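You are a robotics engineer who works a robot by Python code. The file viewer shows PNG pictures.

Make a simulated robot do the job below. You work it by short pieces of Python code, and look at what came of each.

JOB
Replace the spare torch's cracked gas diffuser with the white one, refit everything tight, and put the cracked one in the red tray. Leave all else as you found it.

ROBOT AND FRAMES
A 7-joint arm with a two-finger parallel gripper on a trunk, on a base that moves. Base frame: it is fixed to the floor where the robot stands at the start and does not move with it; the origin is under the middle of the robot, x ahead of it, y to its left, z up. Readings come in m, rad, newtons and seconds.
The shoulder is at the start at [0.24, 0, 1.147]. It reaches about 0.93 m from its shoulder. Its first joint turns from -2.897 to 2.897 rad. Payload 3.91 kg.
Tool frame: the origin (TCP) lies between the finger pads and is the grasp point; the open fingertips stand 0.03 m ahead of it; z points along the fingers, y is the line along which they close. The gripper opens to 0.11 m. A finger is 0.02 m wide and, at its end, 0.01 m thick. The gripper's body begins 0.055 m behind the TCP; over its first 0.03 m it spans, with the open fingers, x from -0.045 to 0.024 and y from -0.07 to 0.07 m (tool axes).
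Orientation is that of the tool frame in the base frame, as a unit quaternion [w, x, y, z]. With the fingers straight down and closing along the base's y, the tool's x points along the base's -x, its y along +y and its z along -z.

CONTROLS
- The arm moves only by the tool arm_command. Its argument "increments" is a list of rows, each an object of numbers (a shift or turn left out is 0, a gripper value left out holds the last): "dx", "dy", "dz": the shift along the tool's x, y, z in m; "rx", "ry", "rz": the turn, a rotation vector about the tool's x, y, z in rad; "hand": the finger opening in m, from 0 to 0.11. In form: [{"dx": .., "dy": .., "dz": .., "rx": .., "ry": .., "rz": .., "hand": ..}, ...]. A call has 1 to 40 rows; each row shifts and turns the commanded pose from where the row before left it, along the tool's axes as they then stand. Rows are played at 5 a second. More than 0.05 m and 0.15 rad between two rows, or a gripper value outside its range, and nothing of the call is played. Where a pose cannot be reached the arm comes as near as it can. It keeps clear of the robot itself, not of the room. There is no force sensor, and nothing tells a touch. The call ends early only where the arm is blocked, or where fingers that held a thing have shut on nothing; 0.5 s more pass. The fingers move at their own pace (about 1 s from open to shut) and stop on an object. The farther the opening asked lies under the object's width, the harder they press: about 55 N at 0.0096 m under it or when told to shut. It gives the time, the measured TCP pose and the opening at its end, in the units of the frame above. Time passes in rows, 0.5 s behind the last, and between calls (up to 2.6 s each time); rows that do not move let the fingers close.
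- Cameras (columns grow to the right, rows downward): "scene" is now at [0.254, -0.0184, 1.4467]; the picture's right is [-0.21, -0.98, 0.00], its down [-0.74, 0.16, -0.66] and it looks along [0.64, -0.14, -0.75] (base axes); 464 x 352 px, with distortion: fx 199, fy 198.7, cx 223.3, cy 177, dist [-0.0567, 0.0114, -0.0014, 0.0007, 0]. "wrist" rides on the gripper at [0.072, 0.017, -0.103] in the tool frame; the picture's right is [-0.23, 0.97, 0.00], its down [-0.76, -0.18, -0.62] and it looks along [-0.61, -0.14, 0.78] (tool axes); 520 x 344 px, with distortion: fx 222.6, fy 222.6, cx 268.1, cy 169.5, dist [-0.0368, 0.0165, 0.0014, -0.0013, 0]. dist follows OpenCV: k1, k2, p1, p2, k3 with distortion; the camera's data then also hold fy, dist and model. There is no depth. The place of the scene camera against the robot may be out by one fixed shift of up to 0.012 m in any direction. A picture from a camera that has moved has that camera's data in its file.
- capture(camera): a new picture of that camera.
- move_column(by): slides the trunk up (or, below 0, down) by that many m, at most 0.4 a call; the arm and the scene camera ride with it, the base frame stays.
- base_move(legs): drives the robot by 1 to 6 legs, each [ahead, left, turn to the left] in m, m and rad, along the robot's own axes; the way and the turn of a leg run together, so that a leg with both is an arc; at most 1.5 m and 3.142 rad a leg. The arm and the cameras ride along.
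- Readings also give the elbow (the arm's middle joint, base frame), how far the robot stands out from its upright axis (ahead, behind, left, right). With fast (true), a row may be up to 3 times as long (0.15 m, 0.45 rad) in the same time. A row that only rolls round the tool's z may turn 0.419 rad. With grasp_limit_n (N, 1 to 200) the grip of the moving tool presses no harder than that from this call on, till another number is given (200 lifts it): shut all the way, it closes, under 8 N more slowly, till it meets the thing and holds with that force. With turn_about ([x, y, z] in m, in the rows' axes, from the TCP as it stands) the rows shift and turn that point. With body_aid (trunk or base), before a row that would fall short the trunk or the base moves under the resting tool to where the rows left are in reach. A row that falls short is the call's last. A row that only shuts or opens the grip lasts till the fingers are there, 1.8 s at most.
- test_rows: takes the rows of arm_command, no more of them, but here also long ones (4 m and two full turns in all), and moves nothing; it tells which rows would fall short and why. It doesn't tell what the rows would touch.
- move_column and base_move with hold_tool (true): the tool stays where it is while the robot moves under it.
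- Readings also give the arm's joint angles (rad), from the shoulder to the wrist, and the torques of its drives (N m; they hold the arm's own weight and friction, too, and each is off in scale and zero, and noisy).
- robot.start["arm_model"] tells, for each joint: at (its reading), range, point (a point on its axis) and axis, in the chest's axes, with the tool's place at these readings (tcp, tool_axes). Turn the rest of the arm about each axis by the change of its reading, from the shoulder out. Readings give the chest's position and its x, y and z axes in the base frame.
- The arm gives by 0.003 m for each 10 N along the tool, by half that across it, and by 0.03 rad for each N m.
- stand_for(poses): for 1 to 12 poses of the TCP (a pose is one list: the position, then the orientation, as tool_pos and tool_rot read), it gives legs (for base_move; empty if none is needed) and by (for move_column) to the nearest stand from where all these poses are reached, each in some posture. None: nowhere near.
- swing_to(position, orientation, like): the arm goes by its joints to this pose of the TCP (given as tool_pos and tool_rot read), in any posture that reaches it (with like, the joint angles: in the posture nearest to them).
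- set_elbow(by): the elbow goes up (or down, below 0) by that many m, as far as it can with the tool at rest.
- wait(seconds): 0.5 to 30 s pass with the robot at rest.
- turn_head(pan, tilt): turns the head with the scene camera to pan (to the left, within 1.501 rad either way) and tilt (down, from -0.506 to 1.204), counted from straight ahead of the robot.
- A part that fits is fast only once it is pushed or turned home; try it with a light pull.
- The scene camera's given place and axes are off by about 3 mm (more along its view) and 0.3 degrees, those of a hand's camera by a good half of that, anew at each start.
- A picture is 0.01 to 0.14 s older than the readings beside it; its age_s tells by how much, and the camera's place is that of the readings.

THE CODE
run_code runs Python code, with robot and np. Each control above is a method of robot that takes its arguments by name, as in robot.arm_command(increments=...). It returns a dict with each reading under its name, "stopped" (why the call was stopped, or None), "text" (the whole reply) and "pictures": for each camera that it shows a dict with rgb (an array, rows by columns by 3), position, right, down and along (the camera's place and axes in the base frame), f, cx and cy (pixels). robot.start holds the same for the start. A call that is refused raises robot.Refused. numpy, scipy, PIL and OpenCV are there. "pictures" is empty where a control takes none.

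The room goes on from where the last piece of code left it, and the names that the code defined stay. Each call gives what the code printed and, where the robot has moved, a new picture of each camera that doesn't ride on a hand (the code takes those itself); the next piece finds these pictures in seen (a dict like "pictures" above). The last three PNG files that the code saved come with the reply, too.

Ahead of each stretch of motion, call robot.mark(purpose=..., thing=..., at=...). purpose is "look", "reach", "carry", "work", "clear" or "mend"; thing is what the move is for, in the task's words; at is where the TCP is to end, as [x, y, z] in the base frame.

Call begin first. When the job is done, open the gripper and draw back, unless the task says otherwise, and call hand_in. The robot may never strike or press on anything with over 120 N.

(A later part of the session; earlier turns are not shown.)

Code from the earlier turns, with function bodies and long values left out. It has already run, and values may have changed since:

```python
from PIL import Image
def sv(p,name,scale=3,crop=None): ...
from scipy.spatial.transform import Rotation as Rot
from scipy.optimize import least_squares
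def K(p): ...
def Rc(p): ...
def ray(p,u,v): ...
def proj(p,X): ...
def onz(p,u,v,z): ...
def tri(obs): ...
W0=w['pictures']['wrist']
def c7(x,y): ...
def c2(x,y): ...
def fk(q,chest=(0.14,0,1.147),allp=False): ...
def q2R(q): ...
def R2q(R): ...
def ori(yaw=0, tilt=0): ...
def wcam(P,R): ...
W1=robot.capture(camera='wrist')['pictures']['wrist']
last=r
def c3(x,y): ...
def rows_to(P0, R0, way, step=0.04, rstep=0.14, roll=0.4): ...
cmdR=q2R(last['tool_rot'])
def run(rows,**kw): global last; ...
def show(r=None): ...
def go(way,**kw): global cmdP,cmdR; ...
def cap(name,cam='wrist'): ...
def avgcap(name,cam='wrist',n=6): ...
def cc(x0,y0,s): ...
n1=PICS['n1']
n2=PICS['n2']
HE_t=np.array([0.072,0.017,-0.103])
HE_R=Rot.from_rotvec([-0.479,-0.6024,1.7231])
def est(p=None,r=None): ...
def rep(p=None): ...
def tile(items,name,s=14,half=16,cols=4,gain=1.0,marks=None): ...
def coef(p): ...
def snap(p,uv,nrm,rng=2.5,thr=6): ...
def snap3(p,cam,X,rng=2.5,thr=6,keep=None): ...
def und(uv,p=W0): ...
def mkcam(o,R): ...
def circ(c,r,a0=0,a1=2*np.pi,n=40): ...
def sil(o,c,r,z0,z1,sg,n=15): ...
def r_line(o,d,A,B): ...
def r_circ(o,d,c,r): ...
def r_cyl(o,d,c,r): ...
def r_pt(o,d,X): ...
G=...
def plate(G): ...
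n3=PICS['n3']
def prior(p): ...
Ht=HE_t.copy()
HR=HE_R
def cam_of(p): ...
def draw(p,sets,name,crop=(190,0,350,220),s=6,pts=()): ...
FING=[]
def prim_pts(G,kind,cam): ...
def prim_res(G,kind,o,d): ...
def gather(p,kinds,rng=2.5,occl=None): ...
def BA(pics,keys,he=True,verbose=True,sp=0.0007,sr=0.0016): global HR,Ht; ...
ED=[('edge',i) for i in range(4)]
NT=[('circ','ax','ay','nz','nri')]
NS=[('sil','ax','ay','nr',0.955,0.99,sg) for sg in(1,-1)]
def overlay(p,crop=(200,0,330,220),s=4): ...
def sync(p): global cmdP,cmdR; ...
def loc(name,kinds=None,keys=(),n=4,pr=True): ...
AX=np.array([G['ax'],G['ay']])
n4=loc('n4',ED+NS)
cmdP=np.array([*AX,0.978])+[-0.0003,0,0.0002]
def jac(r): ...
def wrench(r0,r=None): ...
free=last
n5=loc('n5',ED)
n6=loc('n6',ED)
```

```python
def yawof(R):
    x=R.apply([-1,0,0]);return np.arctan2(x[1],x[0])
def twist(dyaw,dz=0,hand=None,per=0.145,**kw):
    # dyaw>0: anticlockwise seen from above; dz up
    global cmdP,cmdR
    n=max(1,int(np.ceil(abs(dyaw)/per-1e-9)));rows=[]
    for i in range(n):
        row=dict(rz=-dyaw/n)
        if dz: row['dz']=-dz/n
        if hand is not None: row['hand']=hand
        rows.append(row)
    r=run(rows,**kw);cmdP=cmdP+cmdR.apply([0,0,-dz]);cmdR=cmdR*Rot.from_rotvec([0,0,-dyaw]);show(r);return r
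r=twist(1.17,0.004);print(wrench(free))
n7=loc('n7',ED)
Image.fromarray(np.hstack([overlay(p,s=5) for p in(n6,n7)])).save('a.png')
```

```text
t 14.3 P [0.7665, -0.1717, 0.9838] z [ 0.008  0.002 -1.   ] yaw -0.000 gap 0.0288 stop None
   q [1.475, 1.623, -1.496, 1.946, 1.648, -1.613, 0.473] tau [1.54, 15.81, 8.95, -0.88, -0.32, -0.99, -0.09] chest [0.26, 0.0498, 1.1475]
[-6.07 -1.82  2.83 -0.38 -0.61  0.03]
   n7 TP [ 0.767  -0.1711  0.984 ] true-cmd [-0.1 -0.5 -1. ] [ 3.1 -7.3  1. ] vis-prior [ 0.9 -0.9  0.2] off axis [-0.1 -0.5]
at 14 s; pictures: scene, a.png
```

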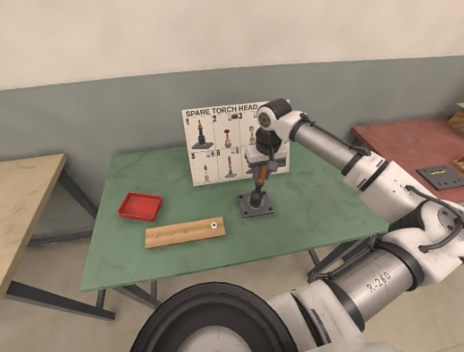

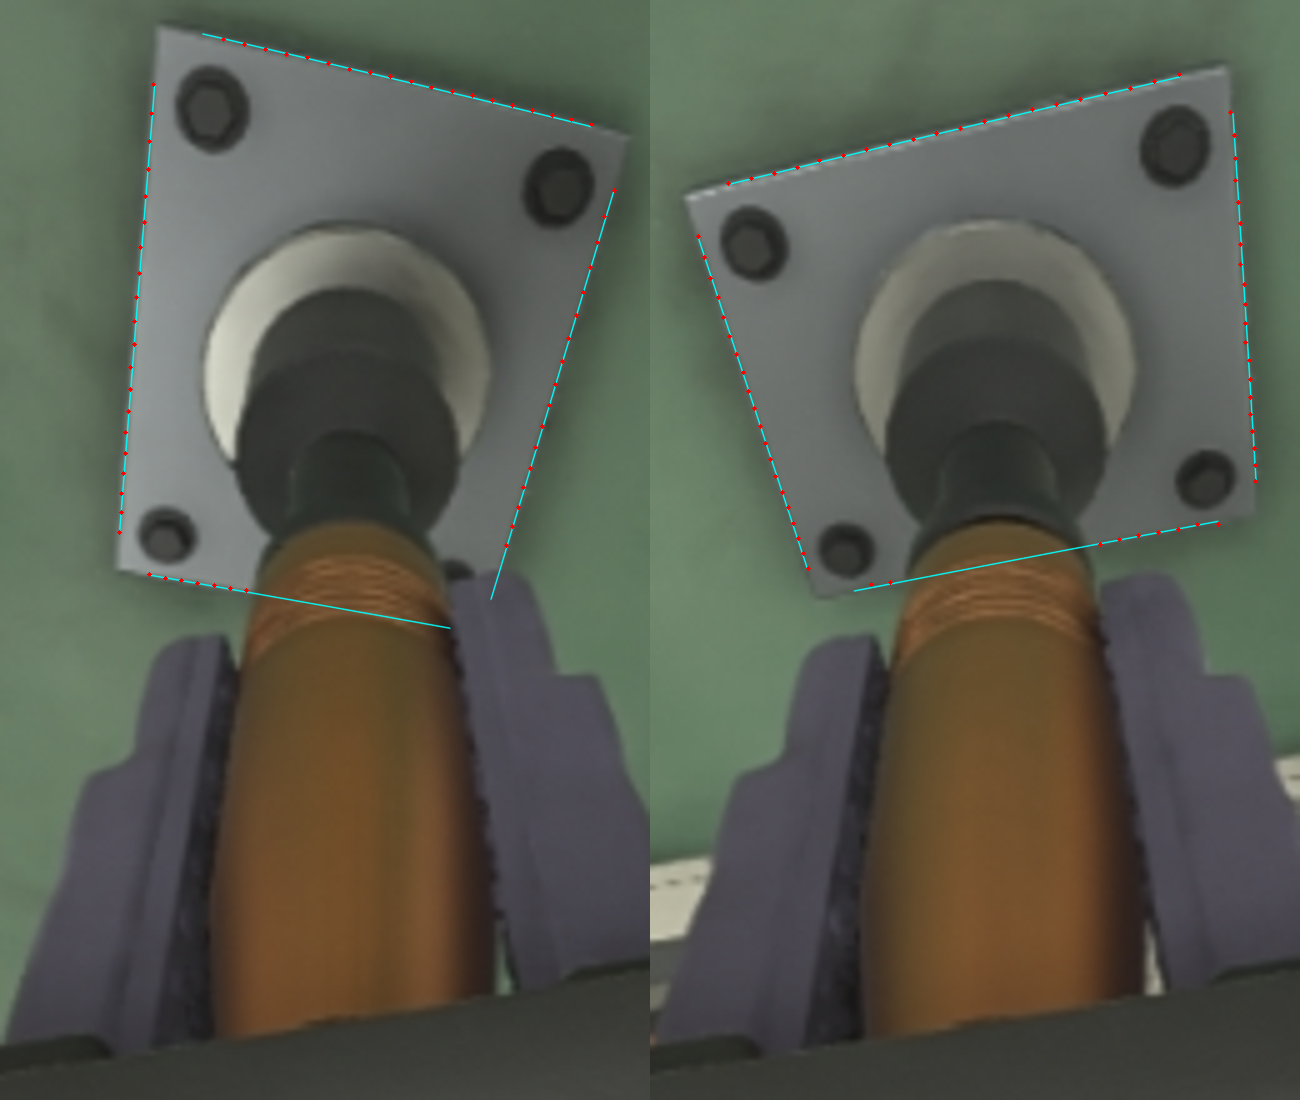

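```python
r=go([((*AX,1.003),ori(0.3,0),None)],step=0.005);print(wrench(free))
n8=loc('n8',ED)
Image.fromarray(np.hstack([overlay(p,s=5) for p in(n7,n8)])).save('a.png')
```

```text
t 15.4 P [0.7666, -0.1722, 1.0009] z [ 0.0056  0.0029 -1.    ] yaw 0.301 gap 0.0288 stop None
   q [1.471, 1.641, -1.459, 1.934, 1.677, -1.644, 0.168] tau [1.07, 15.39, 8.74, -1.5, -0.44, -0.43, -0.07] chest [0.2604, 0.0492, 1.1467]
   err [-0.0005 -0.0016 -0.0021] [ 0.0029 -0.0056  0.001 ]
[-2.84 -2.37  1.21 -0.12 -0.5   0.02]
   n8 TP [ 0.7669 -0.1716  1.0023] true-cmd [-0.2 -1.  -0.7] [ 2.7 -4.9  3. ] vis-prior [-0.1  0.  -0. ] off axis [-0.2 -1. ]
at 15 s; pictures: scene, a.png
```

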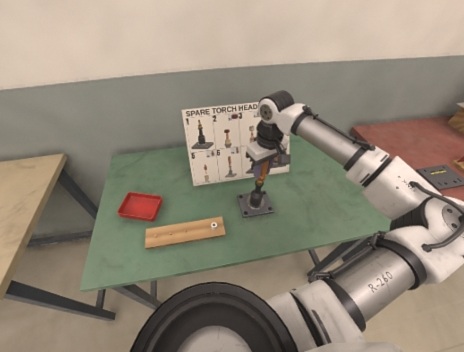

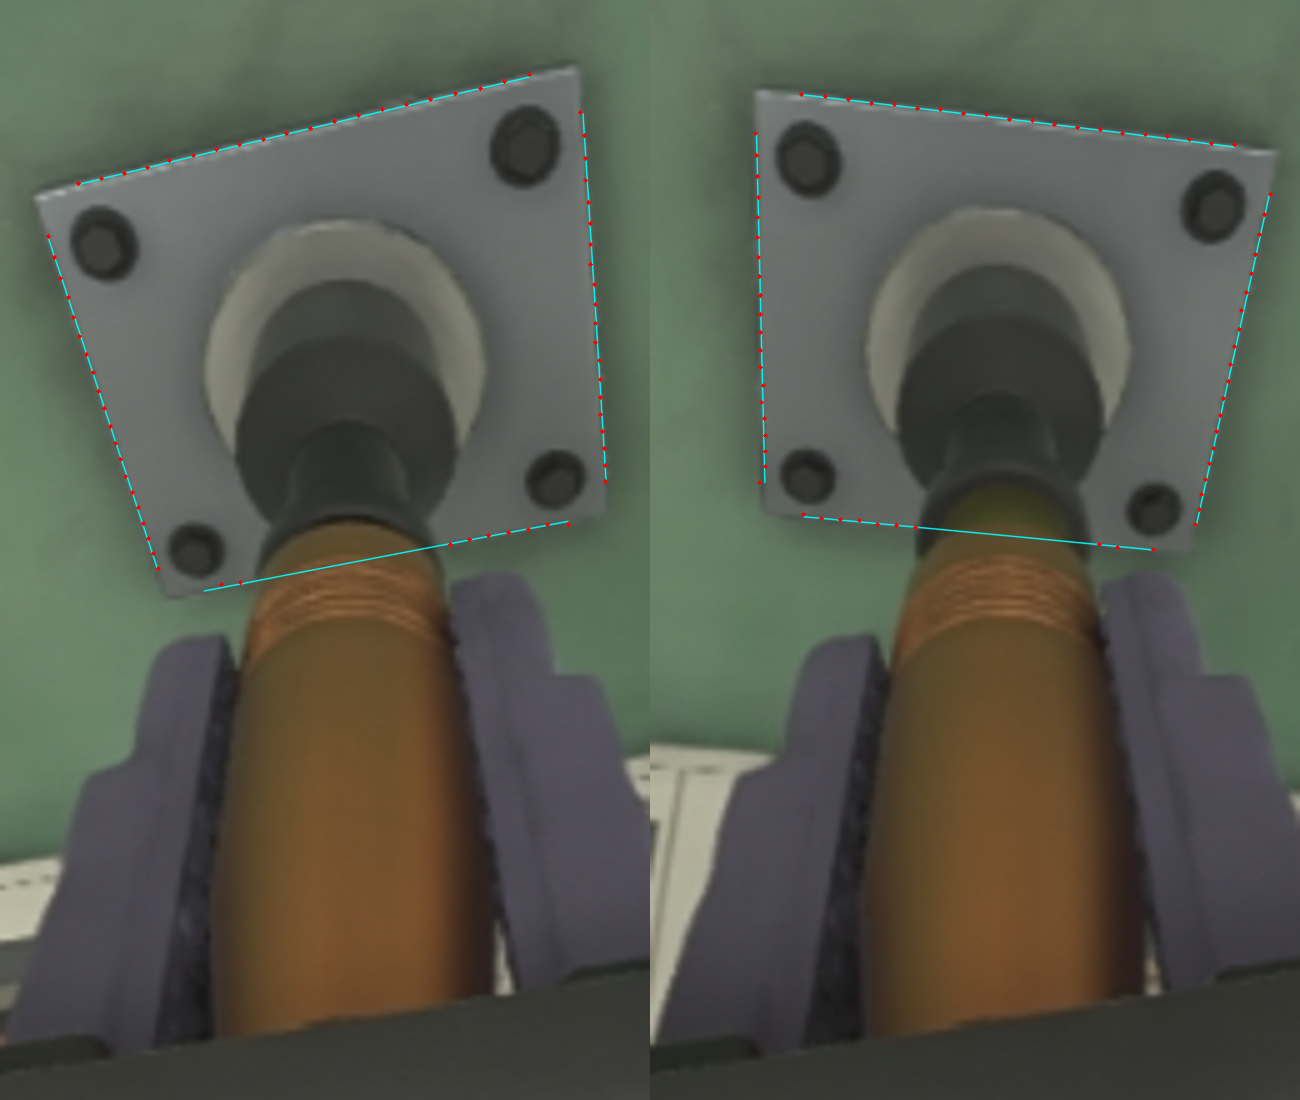

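```python
robot.mark(purpose='carry',thing='nozzle of the spare torch',at=[0.705,0.045,0.865])
r=go([((*AX,1.10),ori(0.3,0),None)],step=0.014);print(wrench(free))
n9=loc('n9',ED)
Image.fromarray(overlay(n9,s=5)).save('a.png');sv(n9,'w.png',2)
S3=avgcap('S3','scene');sv(S3,'s.png',7,(135,110,300,255))
```

```text
t 17.1 P [0.7658, -0.1733, 1.0995] z [ 0.002   0.0003 -1.    ] yaw 0.299 gap 0.0288 stop None
   q [1.456, 1.765, -1.306, 1.857, 1.834, -1.763, 0.15] tau [-0.8, 15.37, 8.9, -2.3, 0.09, -0.12, -0.09] chest [0.2604, 0.0495, 1.1474]
   err [-0.0013 -0.0027 -0.0005] [ 0.0003 -0.002  -0.0009]
[ 4.02 -1.56  3.29  0.31  0.87  0.04]
   n9 TP [ 0.766  -0.1729  1.099 ] true-cmd [-1.2 -2.3 -1. ] [-0.8 -2.5  1.5] vis-prior [ 0.4 -0.1 -0.2] off axis [-1.2 -2.3]
at 17 s; pictures: scene, a.png, w.png, s.png
```

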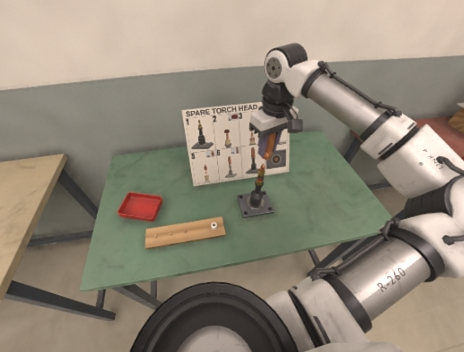

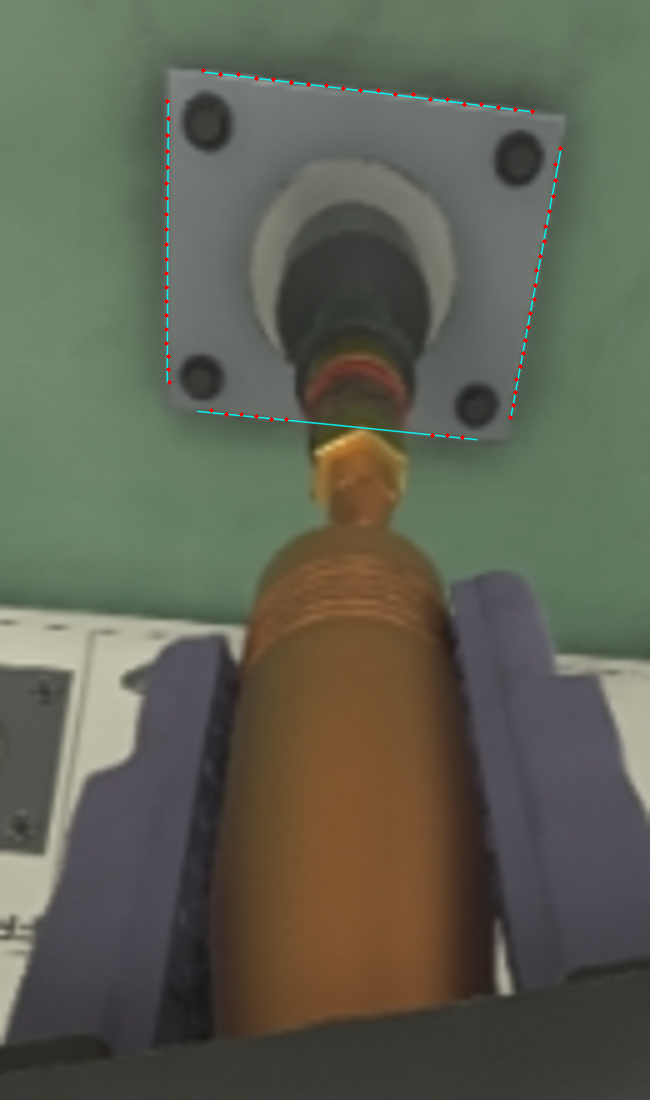

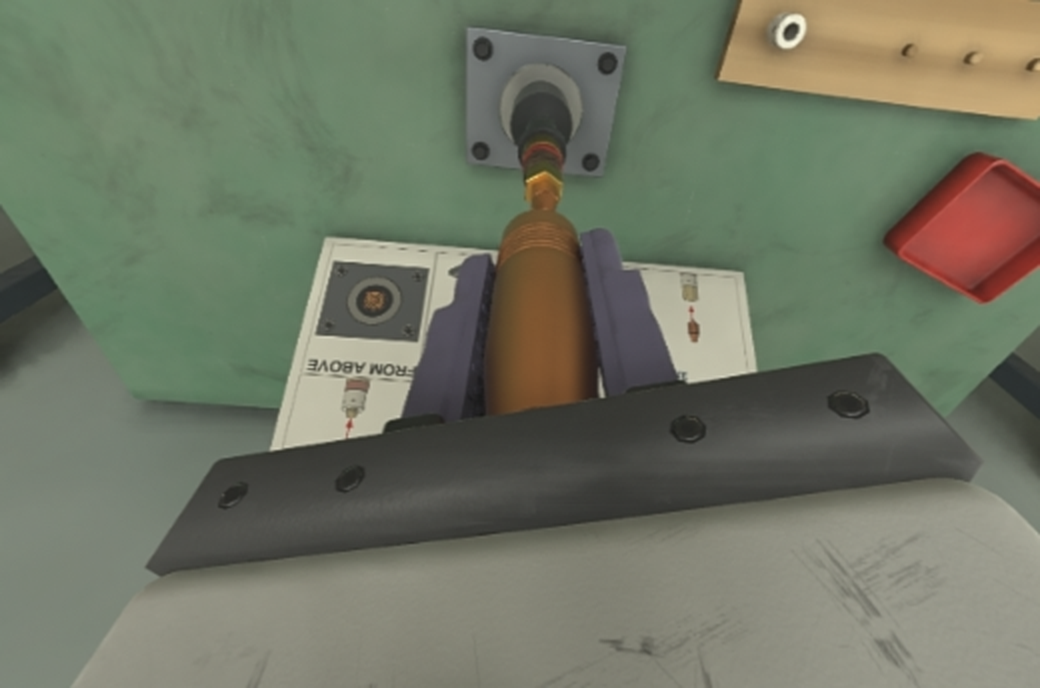

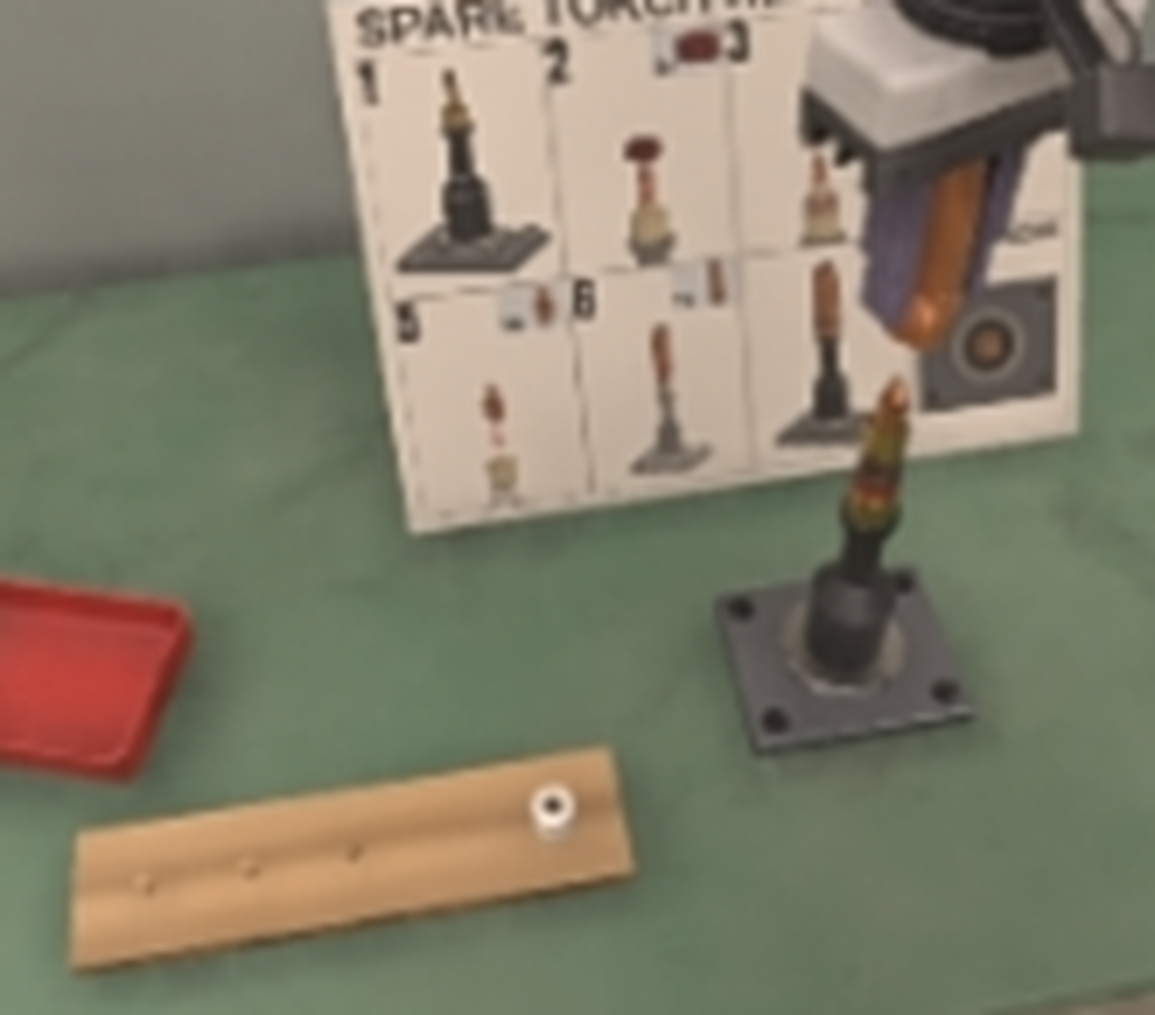

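```python
BA([n1,n2,n3,n4,n6,n7,n8,n9],[k for k in G if k!='nro'])
def fixcam(p):
    Rt=Rot.from_matrix(Rc(p))*HE_R.inv();P=p['position']-Rt.apply(HE_t);return mkcam(P+Rt.apply(Ht),Rt*HR)
w0,w1=fixcam(W0),fixcam(W1);c9=cam_of(n9)
for n,a,b,c in[('white',(428,328),(346,254),(791,31)),('p1',(508,311),(436,233),(910,50)),('p2',(547,305),(479,225),(973,58)),('p3',(587,299),(524,217),(1036,65)),('FR',(415,349),(338,279),(719,80))]:
    print(n,tri([(w0,*c2(*a)),(w1,*c2(*b)),(c9,*c2(*c))]))
sv(n9,'a.png',8,(350,0,520,70));sv(W1,'b.png',8,(145,80,295,150));sv(n9,'c.png',16,(245,55,300,115))
```

```text
{'ax': (767.1, 0.3), 'ay': (-170.4, 0.3), 'px': (766.9, 0.3), 'py': (-170.4, 0.3), 'pyaw': (-24.1, 2.4), 'hx': (49.2, 0.3), 'hy': (59.3, 0.4), 'pz': (809.5, 2.0), 'nz': (1021.8, 1.2), 'nri': (8.9, 0.1), 'nr': (14.6, 0.1), 'fw': (9.6, 0.1), 'fo': (0.5, 0.2), 'fz': (30.0, 0.9)}
HE [ 1.5967 -1.4772  0.2287] [-1.0714 -2.1054 -1.4133] [0.5256 0.2572 1.0383 1.0645 2.2329 1.9231]
[[-0.3  0.4 -0.1 -1.  -0.8  0.1]
 [ 0.2  0.3  0.3  0.6 -1.1  0.3]
 [ 0.3  0.5 -0.3 -0.1 -1.2 -0.1]
 [-0.  -0.3  0.5  0.5 -0.4 -0.2]
 [-0.3 -0.5 -0.3 -0.5  0.2 -0.2]
 [ 0.5 -0.7  0.1 -0.7 -0.4 -0. ]
 [-0.5  0.2 -0.1  0.1  0.5 -0. ]
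 [ 0.2  0.1 -0.1  0.1 -0.3  0.1]] cost 43.21901783801319 760
white (array([0.7007, 0.0019, 0.8263]), [0.0008500751096505496, 0.0016231741014904326, 0.001159817202727237])
p1 (array([0.7058, 0.1031, 0.8134]), [0.0012598391230396792, 0.0017768988331390123, 0.00202857083754008])
p2 (array([0.7072, 0.1524, 0.8148]), [0.0011277438705562285, 0.001703380964060242, 0.0020258286408968086])
p3 (array([0.7089, 0.2019, 0.8156]), [0.001267597345305783, 0.002060080165424765, 0.002437564420886063])
FR (array([ 0.7365, -0.0334,  0.8122]), [0.002846674660428813, 0.0026144588673731126, 0.0013781200269449162])
at 17 s; pictures: a.png, b.png, c.png
```

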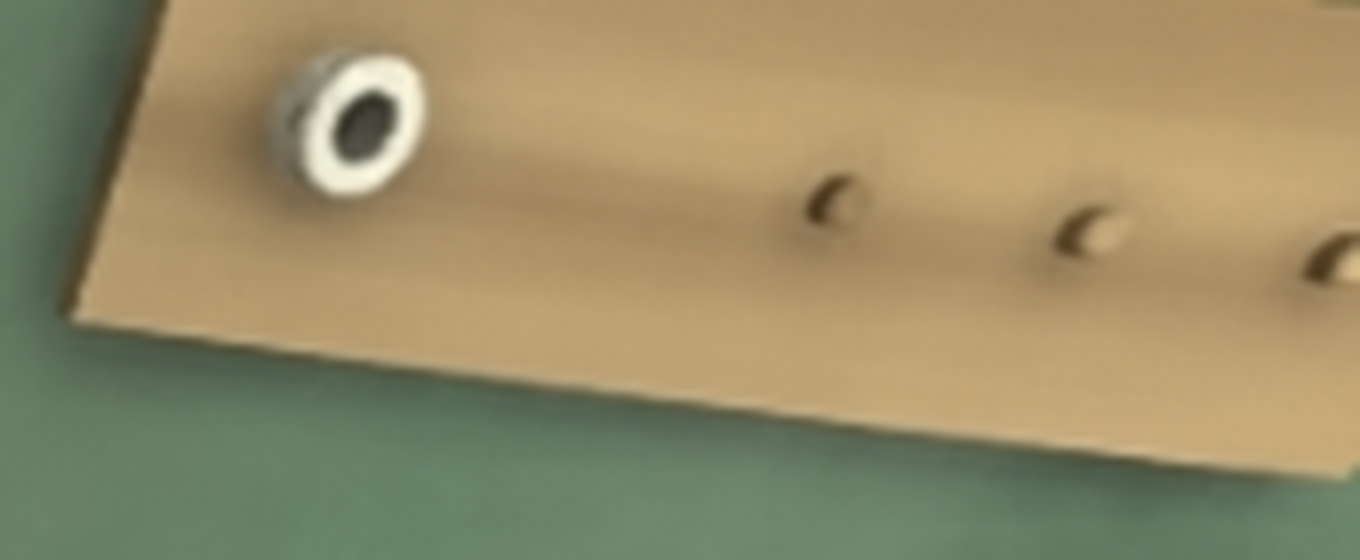

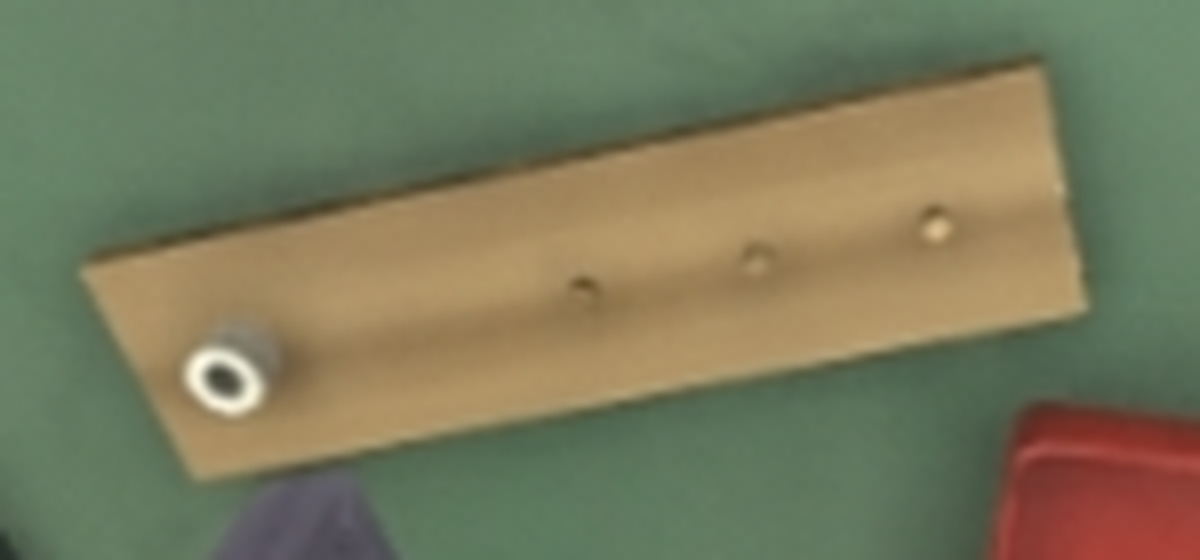

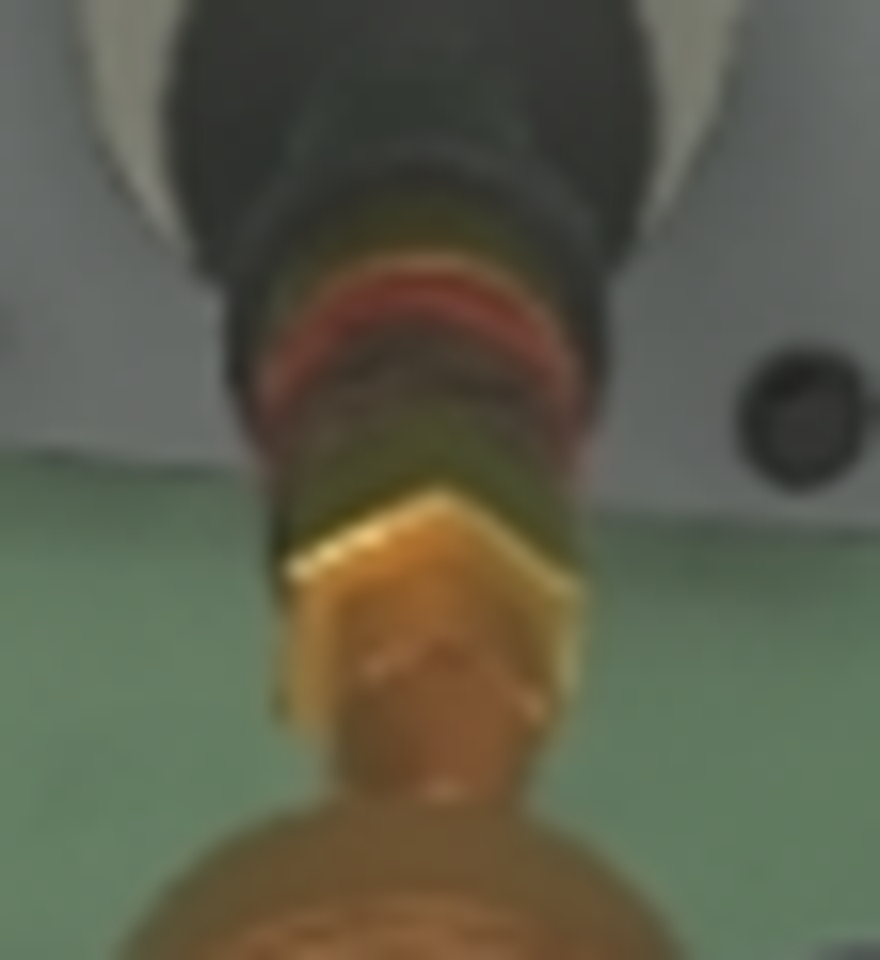

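```python
AX=np.array([G['ax'],G['ay']])
def bez(P0,P1,P2,P3,R0,R1,hand=None,step=0.042,hand_from=0.0):
    t=np.linspace(0,1,200)[:,None];P0,P1,P2,P3=map(np.array,(P0,P1,P2,P3))
    C=(1-t)**3*P0+3*t*(1-t)**2*P1+3*t*t*(1-t)*P2+t**3*P3
    L=np.r_[0,np.cumsum(np.linalg.norm(np.diff(C,axis=0),axis=1))];rv=(R0.inv()*R1).as_rotvec()
    n=int(np.ceil(max(L[-1]/step*1.12,np.linalg.norm(rv)/0.135)));out=[]
    for i in range(1,n+1):
        u=i/n;sL=u-0.25*np.sin(2*np.pi*u)/(2*np.pi)
        out.append((np.array([np.interp(sL*L[-1],L,C[:,k]) for k in range(3)]),R0*Rot.from_rotvec(rv*u),hand if u>hand_from else None,0.0499))
    return out
cmdP=cmdP+[-0.0007,-0.0012,-0.0005]
robot.mark(purpose='carry',thing='nozzle of the spare torch',at=[0.709,0.202,0.86])
way=bez(cmdP,(0.74,-0.02,1.10),(0.709,0.202,1.02),(0.709,0.202,0.92),cmdR,ori(0.0,0))
print(robot.test_rows(increments=rows_to(cmdP,cmdR,way))['text'])
r=go(way)
k1=loc('k1');sv(k1,'w.png',2);sv(k1,'a.png',6,(60,50,330,180))
```

```text
every row is in reach
t 19.9 P [0.71, 0.2021, 0.9197] z [ 0.    -0.006 -1.   ] yaw 0.002 gap 0.0288 stop None
   q [0.674, 1.765, -1.733, 2.224, 1.63, -1.33, 1.522] tau [0.07, 13.35, 7.92, -0.56, 0.14, 0.03, -0.05] chest [0.2603, 0.0495, 1.147]
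   err [ 0.001   0.0001 -0.0003] [-0.006  0.     0.002]
   k1 TP [0.7096 0.2028 0.9201] true-cmd [0.6 0.8 0.1] [-4.5  0.9  3.1] vis-prior [0. 0. 0.] off axis [-57.5 373.2]
at 20 s; pictures: scene, w.png, a.png
```

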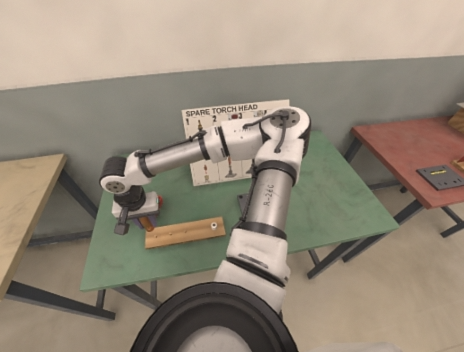

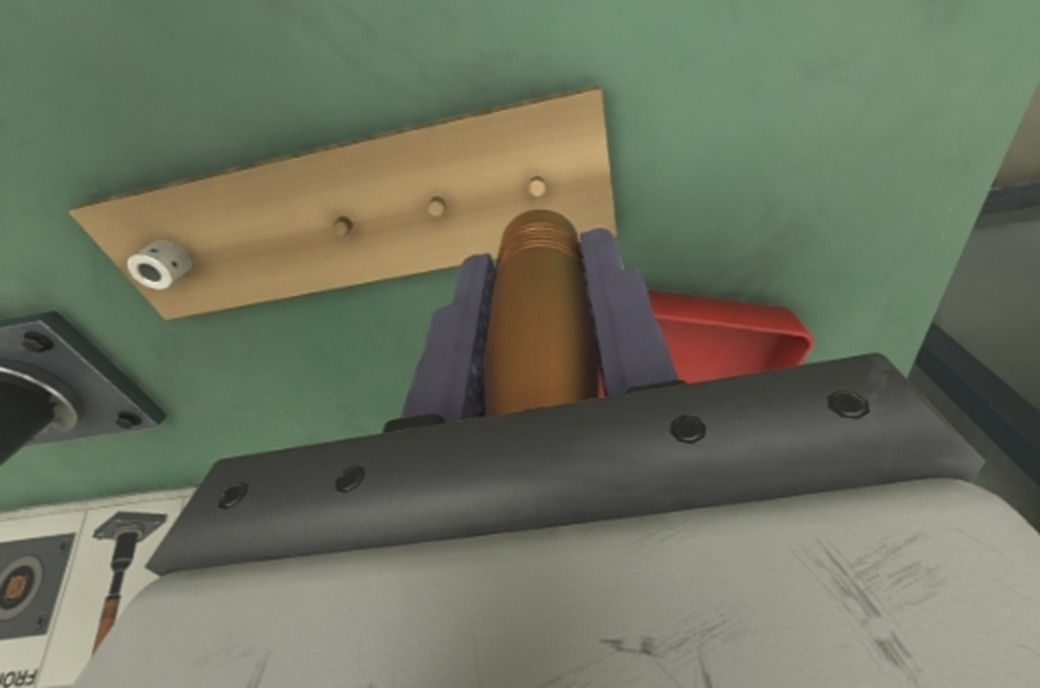

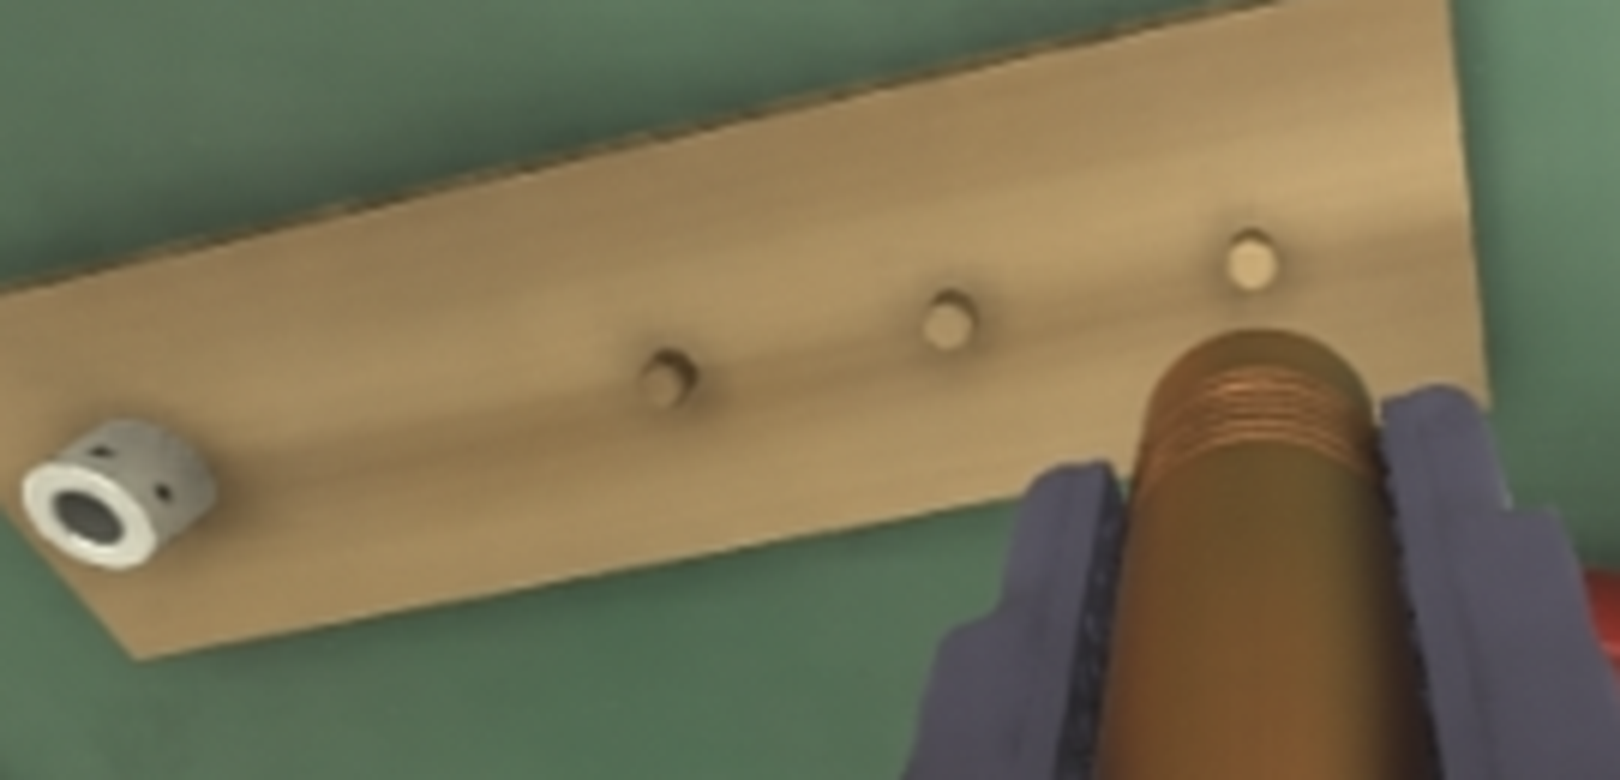

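```python
fk1=cc(60,50,6);f9=cc(350,0,8);ck=cam_of(k1);c9=cam_of(n9)
for n,a,b in[('white',(88,516),(364,125)),('p1',(661,385),(848,201)),('p2',(947,326),(1109,231)),('p3',(1251,266),(1362,257)),('FR',(136,661),(72,320))]:
    print(n,tri([(ck,*fk1(*a)),(c9,*f9(*b))]))
G.update(wx=0.7007,wy=0.002,wz=0.826,wri=0.0052,wro=0.0105)
G['wx'],G['wy'],G['wz']=tri([(ck,*fk1(88,516)),(c9,*f9(364,125))])[0]
WD=[('circ','wx','wy','wz','wri'),('circ','wx','wy','wz','wro')]
def addpt(p,name,uv): p['obs'].append((('pt',name+'x',name+'y',name+'z'),np.array([uv]),und([uv])))
for i in range(2):
    gather(k1,WD);gather(n9,ED+WD)
    for n,a,b in[('p1',(661,385),(848,201)),('p2',(947,326),(1109,231)),('FR',(136,661),(72,320))]:
        if i==0: G[n+'x'],G[n+'y'],G[n+'z']=tri([(ck,*fk1(*a)),(c9,*f9(*b))])[0]
        addpt(k1,n,fk1(*a));addpt(n9,n,f9(*b))
    BA([n1,n2,n3,n4,n6,n7,n8,n9,k1],[k for k in G if k!='nro'],verbose=i==1)
# nozzle's lower rim in the tool frame
tc=mkcam(Ht,HR)
for z in(0.05,0.052,0.054,0.056): print(z,proj(tc,circ([0,0,z],0.0146,n=200))[:,1].min())
print('rim row',fk1(1258,328))
ck=cam_of(k1);C=plate(G)
a=draw(k1,[proj(ck,np.linspace(C[i],C[(i+1)%4],10)) for i in(0,2,3)]+[proj(ck,prim_pts(G,k,ck)) for k in WD],'a.png',crop=(0,100,120,230),s=8)
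print(onz(ck,*fk1(1251,266),G['p2z']))
```

```text
white (array([0.7004, 0.0009, 0.8277]), [0.0009815462066872615, 0.0009815462066870512])
p1 (array([0.7048, 0.1014, 0.8163]), [0.0011328855126650087, 0.0011328855126649946])
p2 (array([0.7057, 0.1518, 0.8174]), [0.0010437063904807462, 0.0010437063904806397])
p3 (array([0.7069, 0.2013, 0.8175]), [0.0011811119543734736, 0.0011811119543738322])
FR (array([ 0.7365, -0.0343,  0.8101]), [0.001193368267663, 0.0011933682676629385])
{'ax': (767.2, 0.3), 'ay': (-170.4, 0.3), 'px': (767.0, 0.3), 'py': (-170.3, 0.3), 'pyaw': (-26.1, 2.1), 'hx': (49.1, 0.3), 'hy': (59.2, 0.4), 'pz': (810.1, 2.0), 'nz': (1021.8, 1.2), 'nri': (9.0, 0.1), 'nr': (14.6, 0.1), 'fw': (9.5, 0.1), 'fo': (0.5, 0.2), 'fz': (30.0, 0.9), 'wx': (700.4, 0.6), 'wy': (0.9, 0.5), 'wz': (827.9, 1.3), 'wri': (5.3, 0.1), 'wro': (10.0, 0.1), 'p1x': (705.0, 0.7), 'p1y': (101.4, 0.7), 'p1z': (816.3, 1.5), 'p2x': (705.9, 0.8), 'p2y': (151.8, 0.7), 'p2z': (817.4, 1.6), 'FRx': (736.3, 0.7), 'FRy': (-34.4, 0.7), 'FRz': (810.2, 1.5)}
HE [ 1.7094 -1.3001  0.1675] [-0.9287 -2.696   0.4715] [0.5211 0.2308 1.039  1.052  2.1967 1.5245]
[[-0.3  0.4 -0.1 -0.9 -0.8  0.1]
 [ 0.2  0.3  0.3  0.6 -1.1  0.3]
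 [ 0.3  0.5 -0.2 -0.2 -1.2 -0.1]
 [ 0.  -0.3  0.6  0.5 -0.5 -0.2]
 [-0.2 -0.6 -0.3 -0.5  0.2 -0.2]
 [ 0.6 -0.6  0.1 -0.7 -0.6 -0.1]
 [-0.3  0.2 -0.1  0.2  0.4 -0. ]
 [ 0.3  0.1 -0.1  0.3 -0.4 -0.6]
 [-0.6 -0.2 -0.1  0.   0.4 -0.5]] cost 47.890134754873685 931
0.05 101.66023207741837
0.052 100.59075929784117
0.054 99.54244590687318
0.056 98.51467316404609
rim row (269.25, 104.25)
[0.7075 0.2015 0.8174]
at 20 s; pictures: a.png
```

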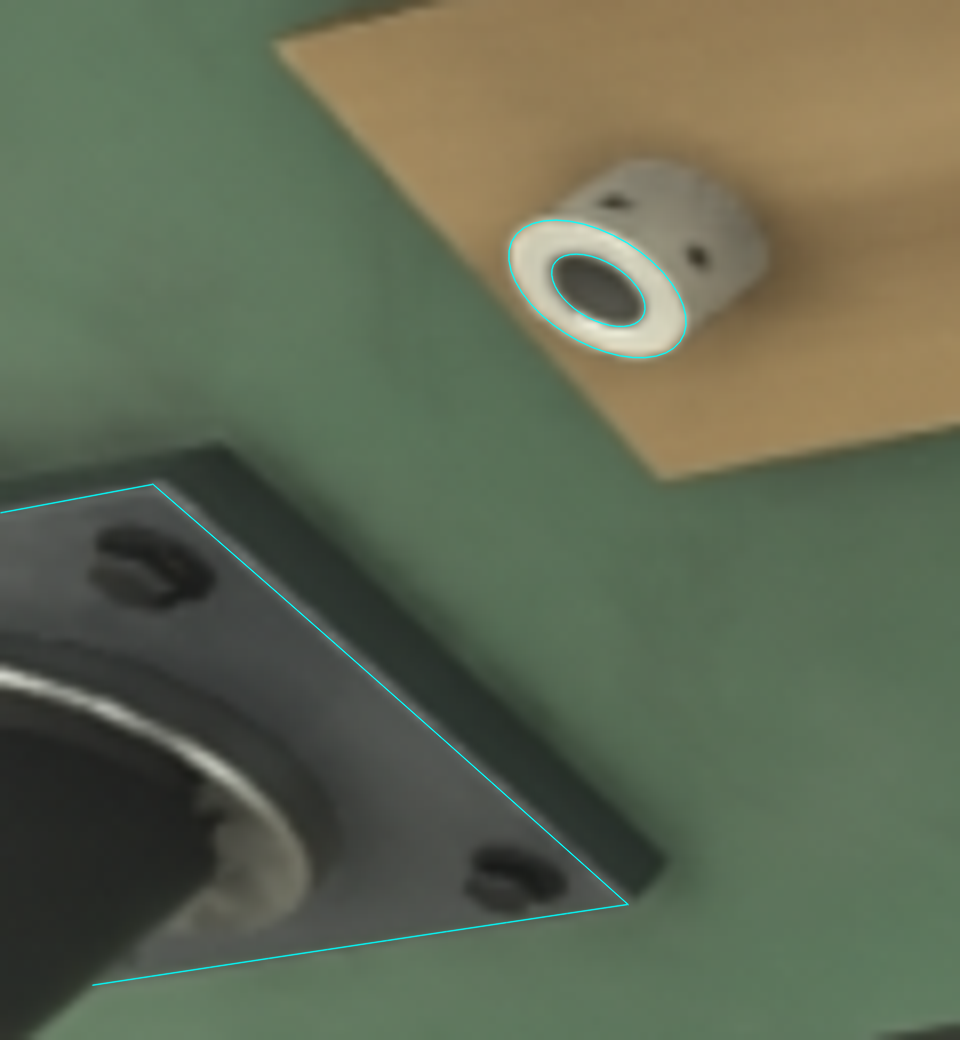

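```python
free=last
P3=np.array([0.7075,0.2012])
r=go([((*P3,0.872),ori(0,0),None,0.025),((*P3,0.854),ori(0,0),None,0.006)]);print(wrench(free))
k2=loc('k2',WD);sv(k2,'w.png',2)
S=avgcap('S4','scene');sv(S,'s.png',8,(100,180,230,260))
```

```text
t 21.2 P [0.7078, 0.2003, 0.8561] z [ 0.    -0.004 -1.   ] yaw 0.002 gap 0.0288 stop None
   q [0.644, 1.691, -1.874, 2.203, 1.491, -1.257, 1.55] tau [-0.03, 12.25, 5.45, 0.68, 0.17, -0.22, -0.04] chest [0.2594, 0.0503, 1.1427]
   err [ 0.0003 -0.0009  0.0021] [-0.004  0.     0.002]
[-4.01 -1.5  -5.92  0.05 -0.79 -0.01]
   k2 TP [0.707  0.2021 0.8564] true-cmd [-0.5  0.9  2.4] [-1.5  1.5  3. ] vis-prior [ 0.1 -0.   0. ] off axis [-60.2 372.4]
at 21 s; pictures: scene, w.png, s.png
```

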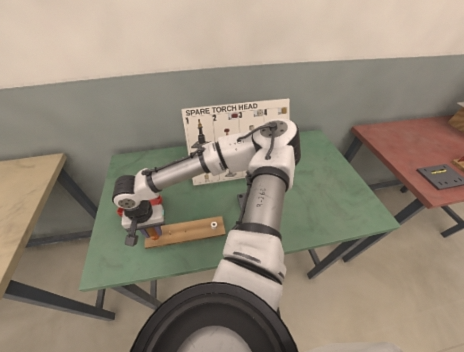

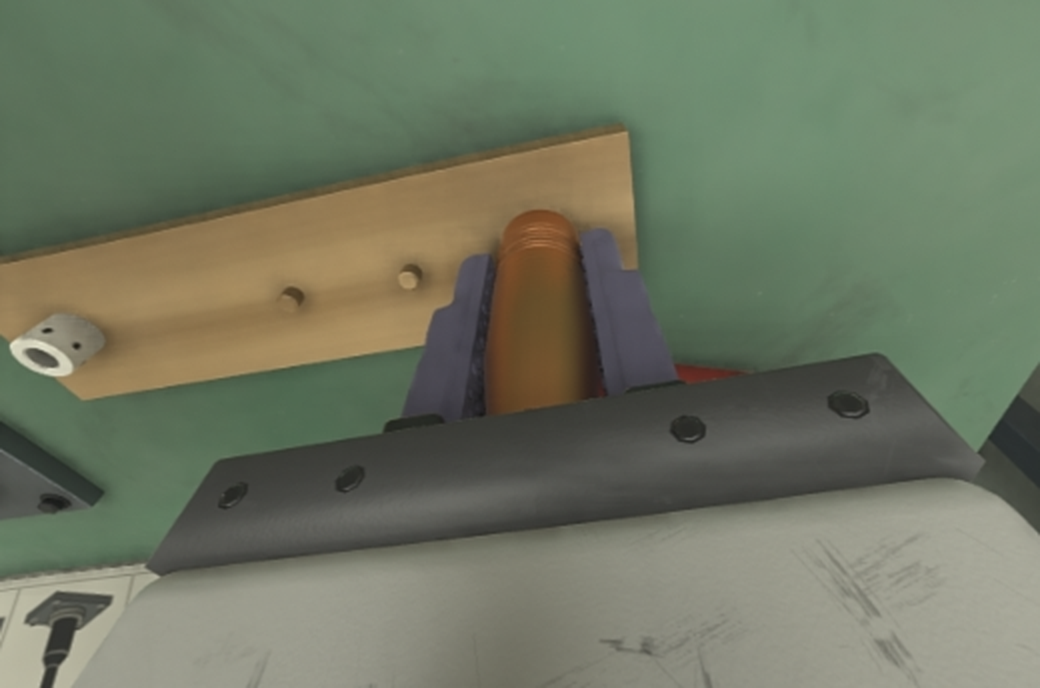

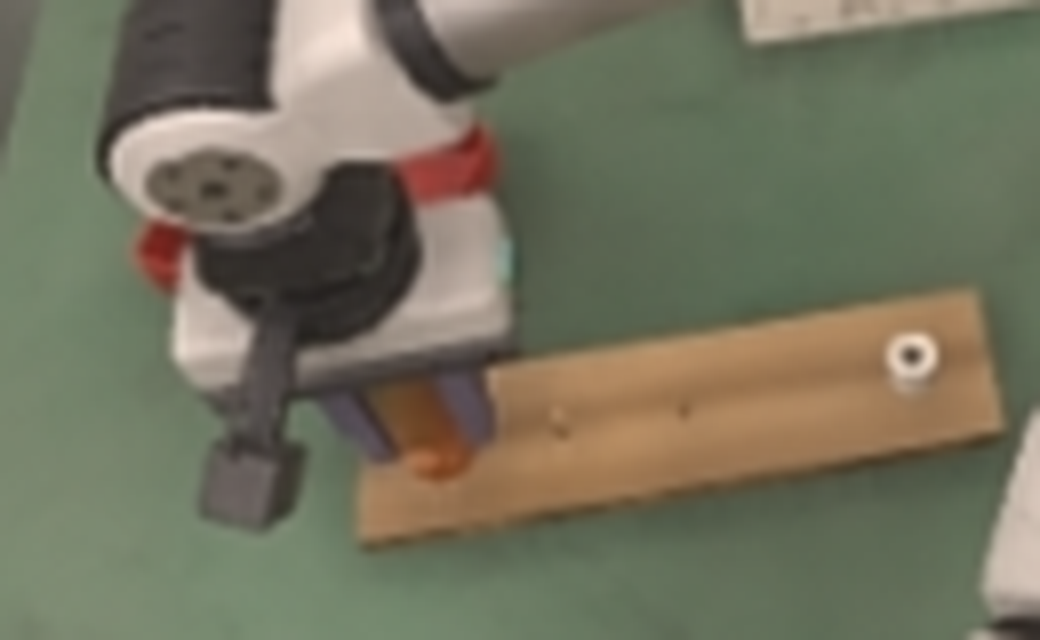

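```python
NOZ=k2['TP'].copy()
fc=cc(245,55,16);c9=cam_of(n9)
for z in(0.99,0.995,1.0):
    V=np.array([onz(c9,*fc(*a),z) for a in[(437,488),(286,572),(585,592)]])[:,:2]-AX
    print(z,np.linalg.norm(V,axis=1),np.degrees(np.arctan2(V[:,1],V[:,0]))%60)
robot.mark(purpose='clear',thing='nozzle of the spare torch',at=[*P3,0.945])
r=go([((*P3,0.8555),ori(0,0),None),((*P3,0.8555),ori(0,0),0.048),((*P3,0.945),ori(0,0),0.048,0.03)])
k3=loc('k3',WD);sv(k3,'w.png',2)
```

```text
0.99 [0.0085 0.0094 0.0095] [ 2.3294 11.9744 48.4477]
0.995 [0.0101 0.0101 0.0098] [ 3.1325  2.5204 58.9521]
1.0 [0.0117 0.011  0.0104] [ 3.7145 54.4505  8.5186]
t 23.0 P [0.7078, 0.1998, 0.9466] z [ 0.  0. -1.] yaw 0.002 gap 0.0478 stop None
   q [0.698, 1.808, -1.665, 2.232, 1.707, -1.353, 1.504] tau [-0.55, 12.45, 7.05, -1.41, -0.01, -0.1, -0.01] chest [0.2598, 0.0504, 1.1429]
   err [ 0.0003 -0.0014  0.0016] [0.    0.    0.002]
   k3 TP [0.7071 0.2009 0.9464] true-cmd [-0.4 -0.3  1.4] [-1.   2.7  2.9] vis-prior [-0.  -0.3  0.4] off axis [-60.1 371.3]
at 23 s; pictures: scene, w.png
```

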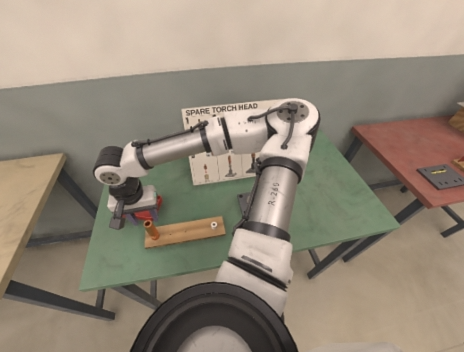

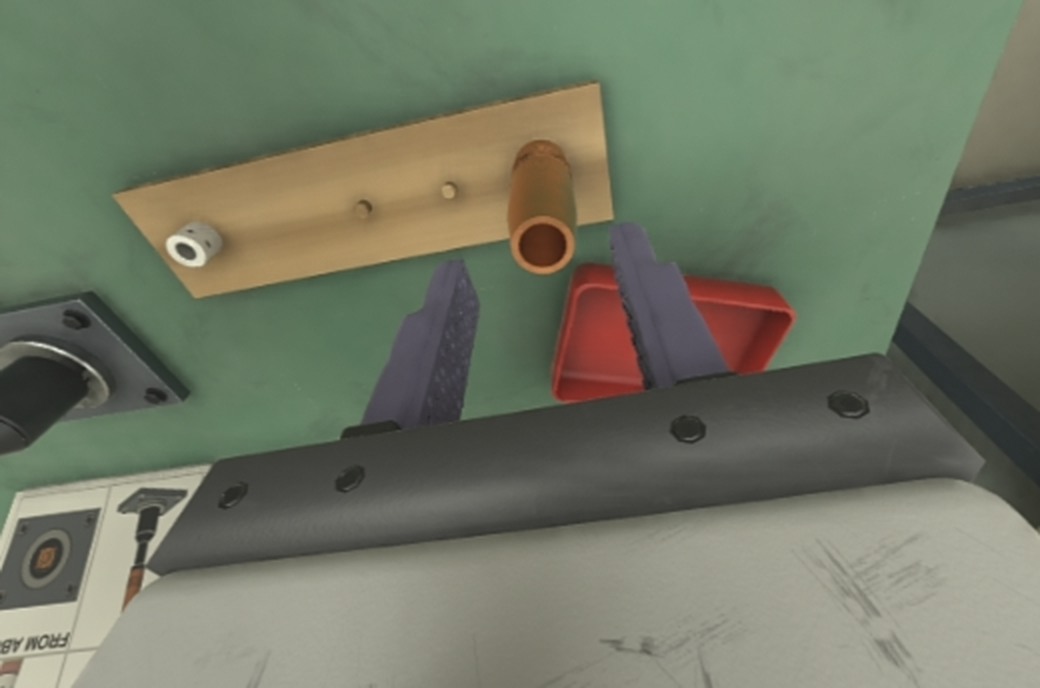

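```python
YH=np.radians(-118.5)
robot.mark(purpose='reach',thing='brass tip holder of the spare torch',at=[*AX,1.011])
way=bez(cmdP,(0.715,0.16,1.06),(0.765,-0.13,1.12),(*AX,1.062),cmdR,ori(YH,0),hand=0.036)
print(np.array([w_[0] for w_ in way])[-6:])
t=robot.test_rows(increments=rows_to(cmdP,cmdR,way))['text'];print(t)
assert t.startswith('every')
r=go(way)
h1=loc('h1',ED);rep(h1);sv(h1,'w.png',2);sv(h1,'a.png',14,(235,50,305,130))
S=avgcap('S5','scene');sv(S,'s.png',14,(230,145,290,220))
```

```text
[[ 0.7515 -0.0594  1.0824]
 [ 0.7558 -0.0871  1.0843]
 [ 0.7597 -0.1122  1.0839]
 [ 0.7629 -0.1348  1.0808]
 [ 0.7656 -0.1548  1.0744]
 [ 0.7671 -0.1704  1.062 ]]
every row is in reach
t 26.6 P [0.7692, -0.1712, 1.0627] z [ 0.0003 -0.0045 -1.    ] yaw -2.074 gap 0.0358 stop None
   q [1.478, 1.874, -1.463, 1.887, 1.89, -1.574, 2.498] tau [-0.39, 14.62, 8.33, -2.34, -0.07, 0.04, -0.03] chest [0.2598, 0.0503, 1.1427]
   err [ 0.0021 -0.0008  0.0007] [-0.0045 -0.0003 -0.0056]
   h1 TP [ 0.769  -0.1695  1.0624] true-cmd [1.8 0.9 0.4] [-3.  -1.8 -4.7] vis-prior [-0.  -0.4  0.7] off axis [1.8 0.9]
    d [ 2.1 -0.8  0.7] [-4.5 -0.3 -5.6]
    d [ 1.7  2.1 -0.4] [-1.  -2.3 -1.7]
    d [ 1.9  1.7 -0.8] [-2.6 -2.3 -7.3]
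at 27 s; pictures: scene, w.png, a.png, s.png
```

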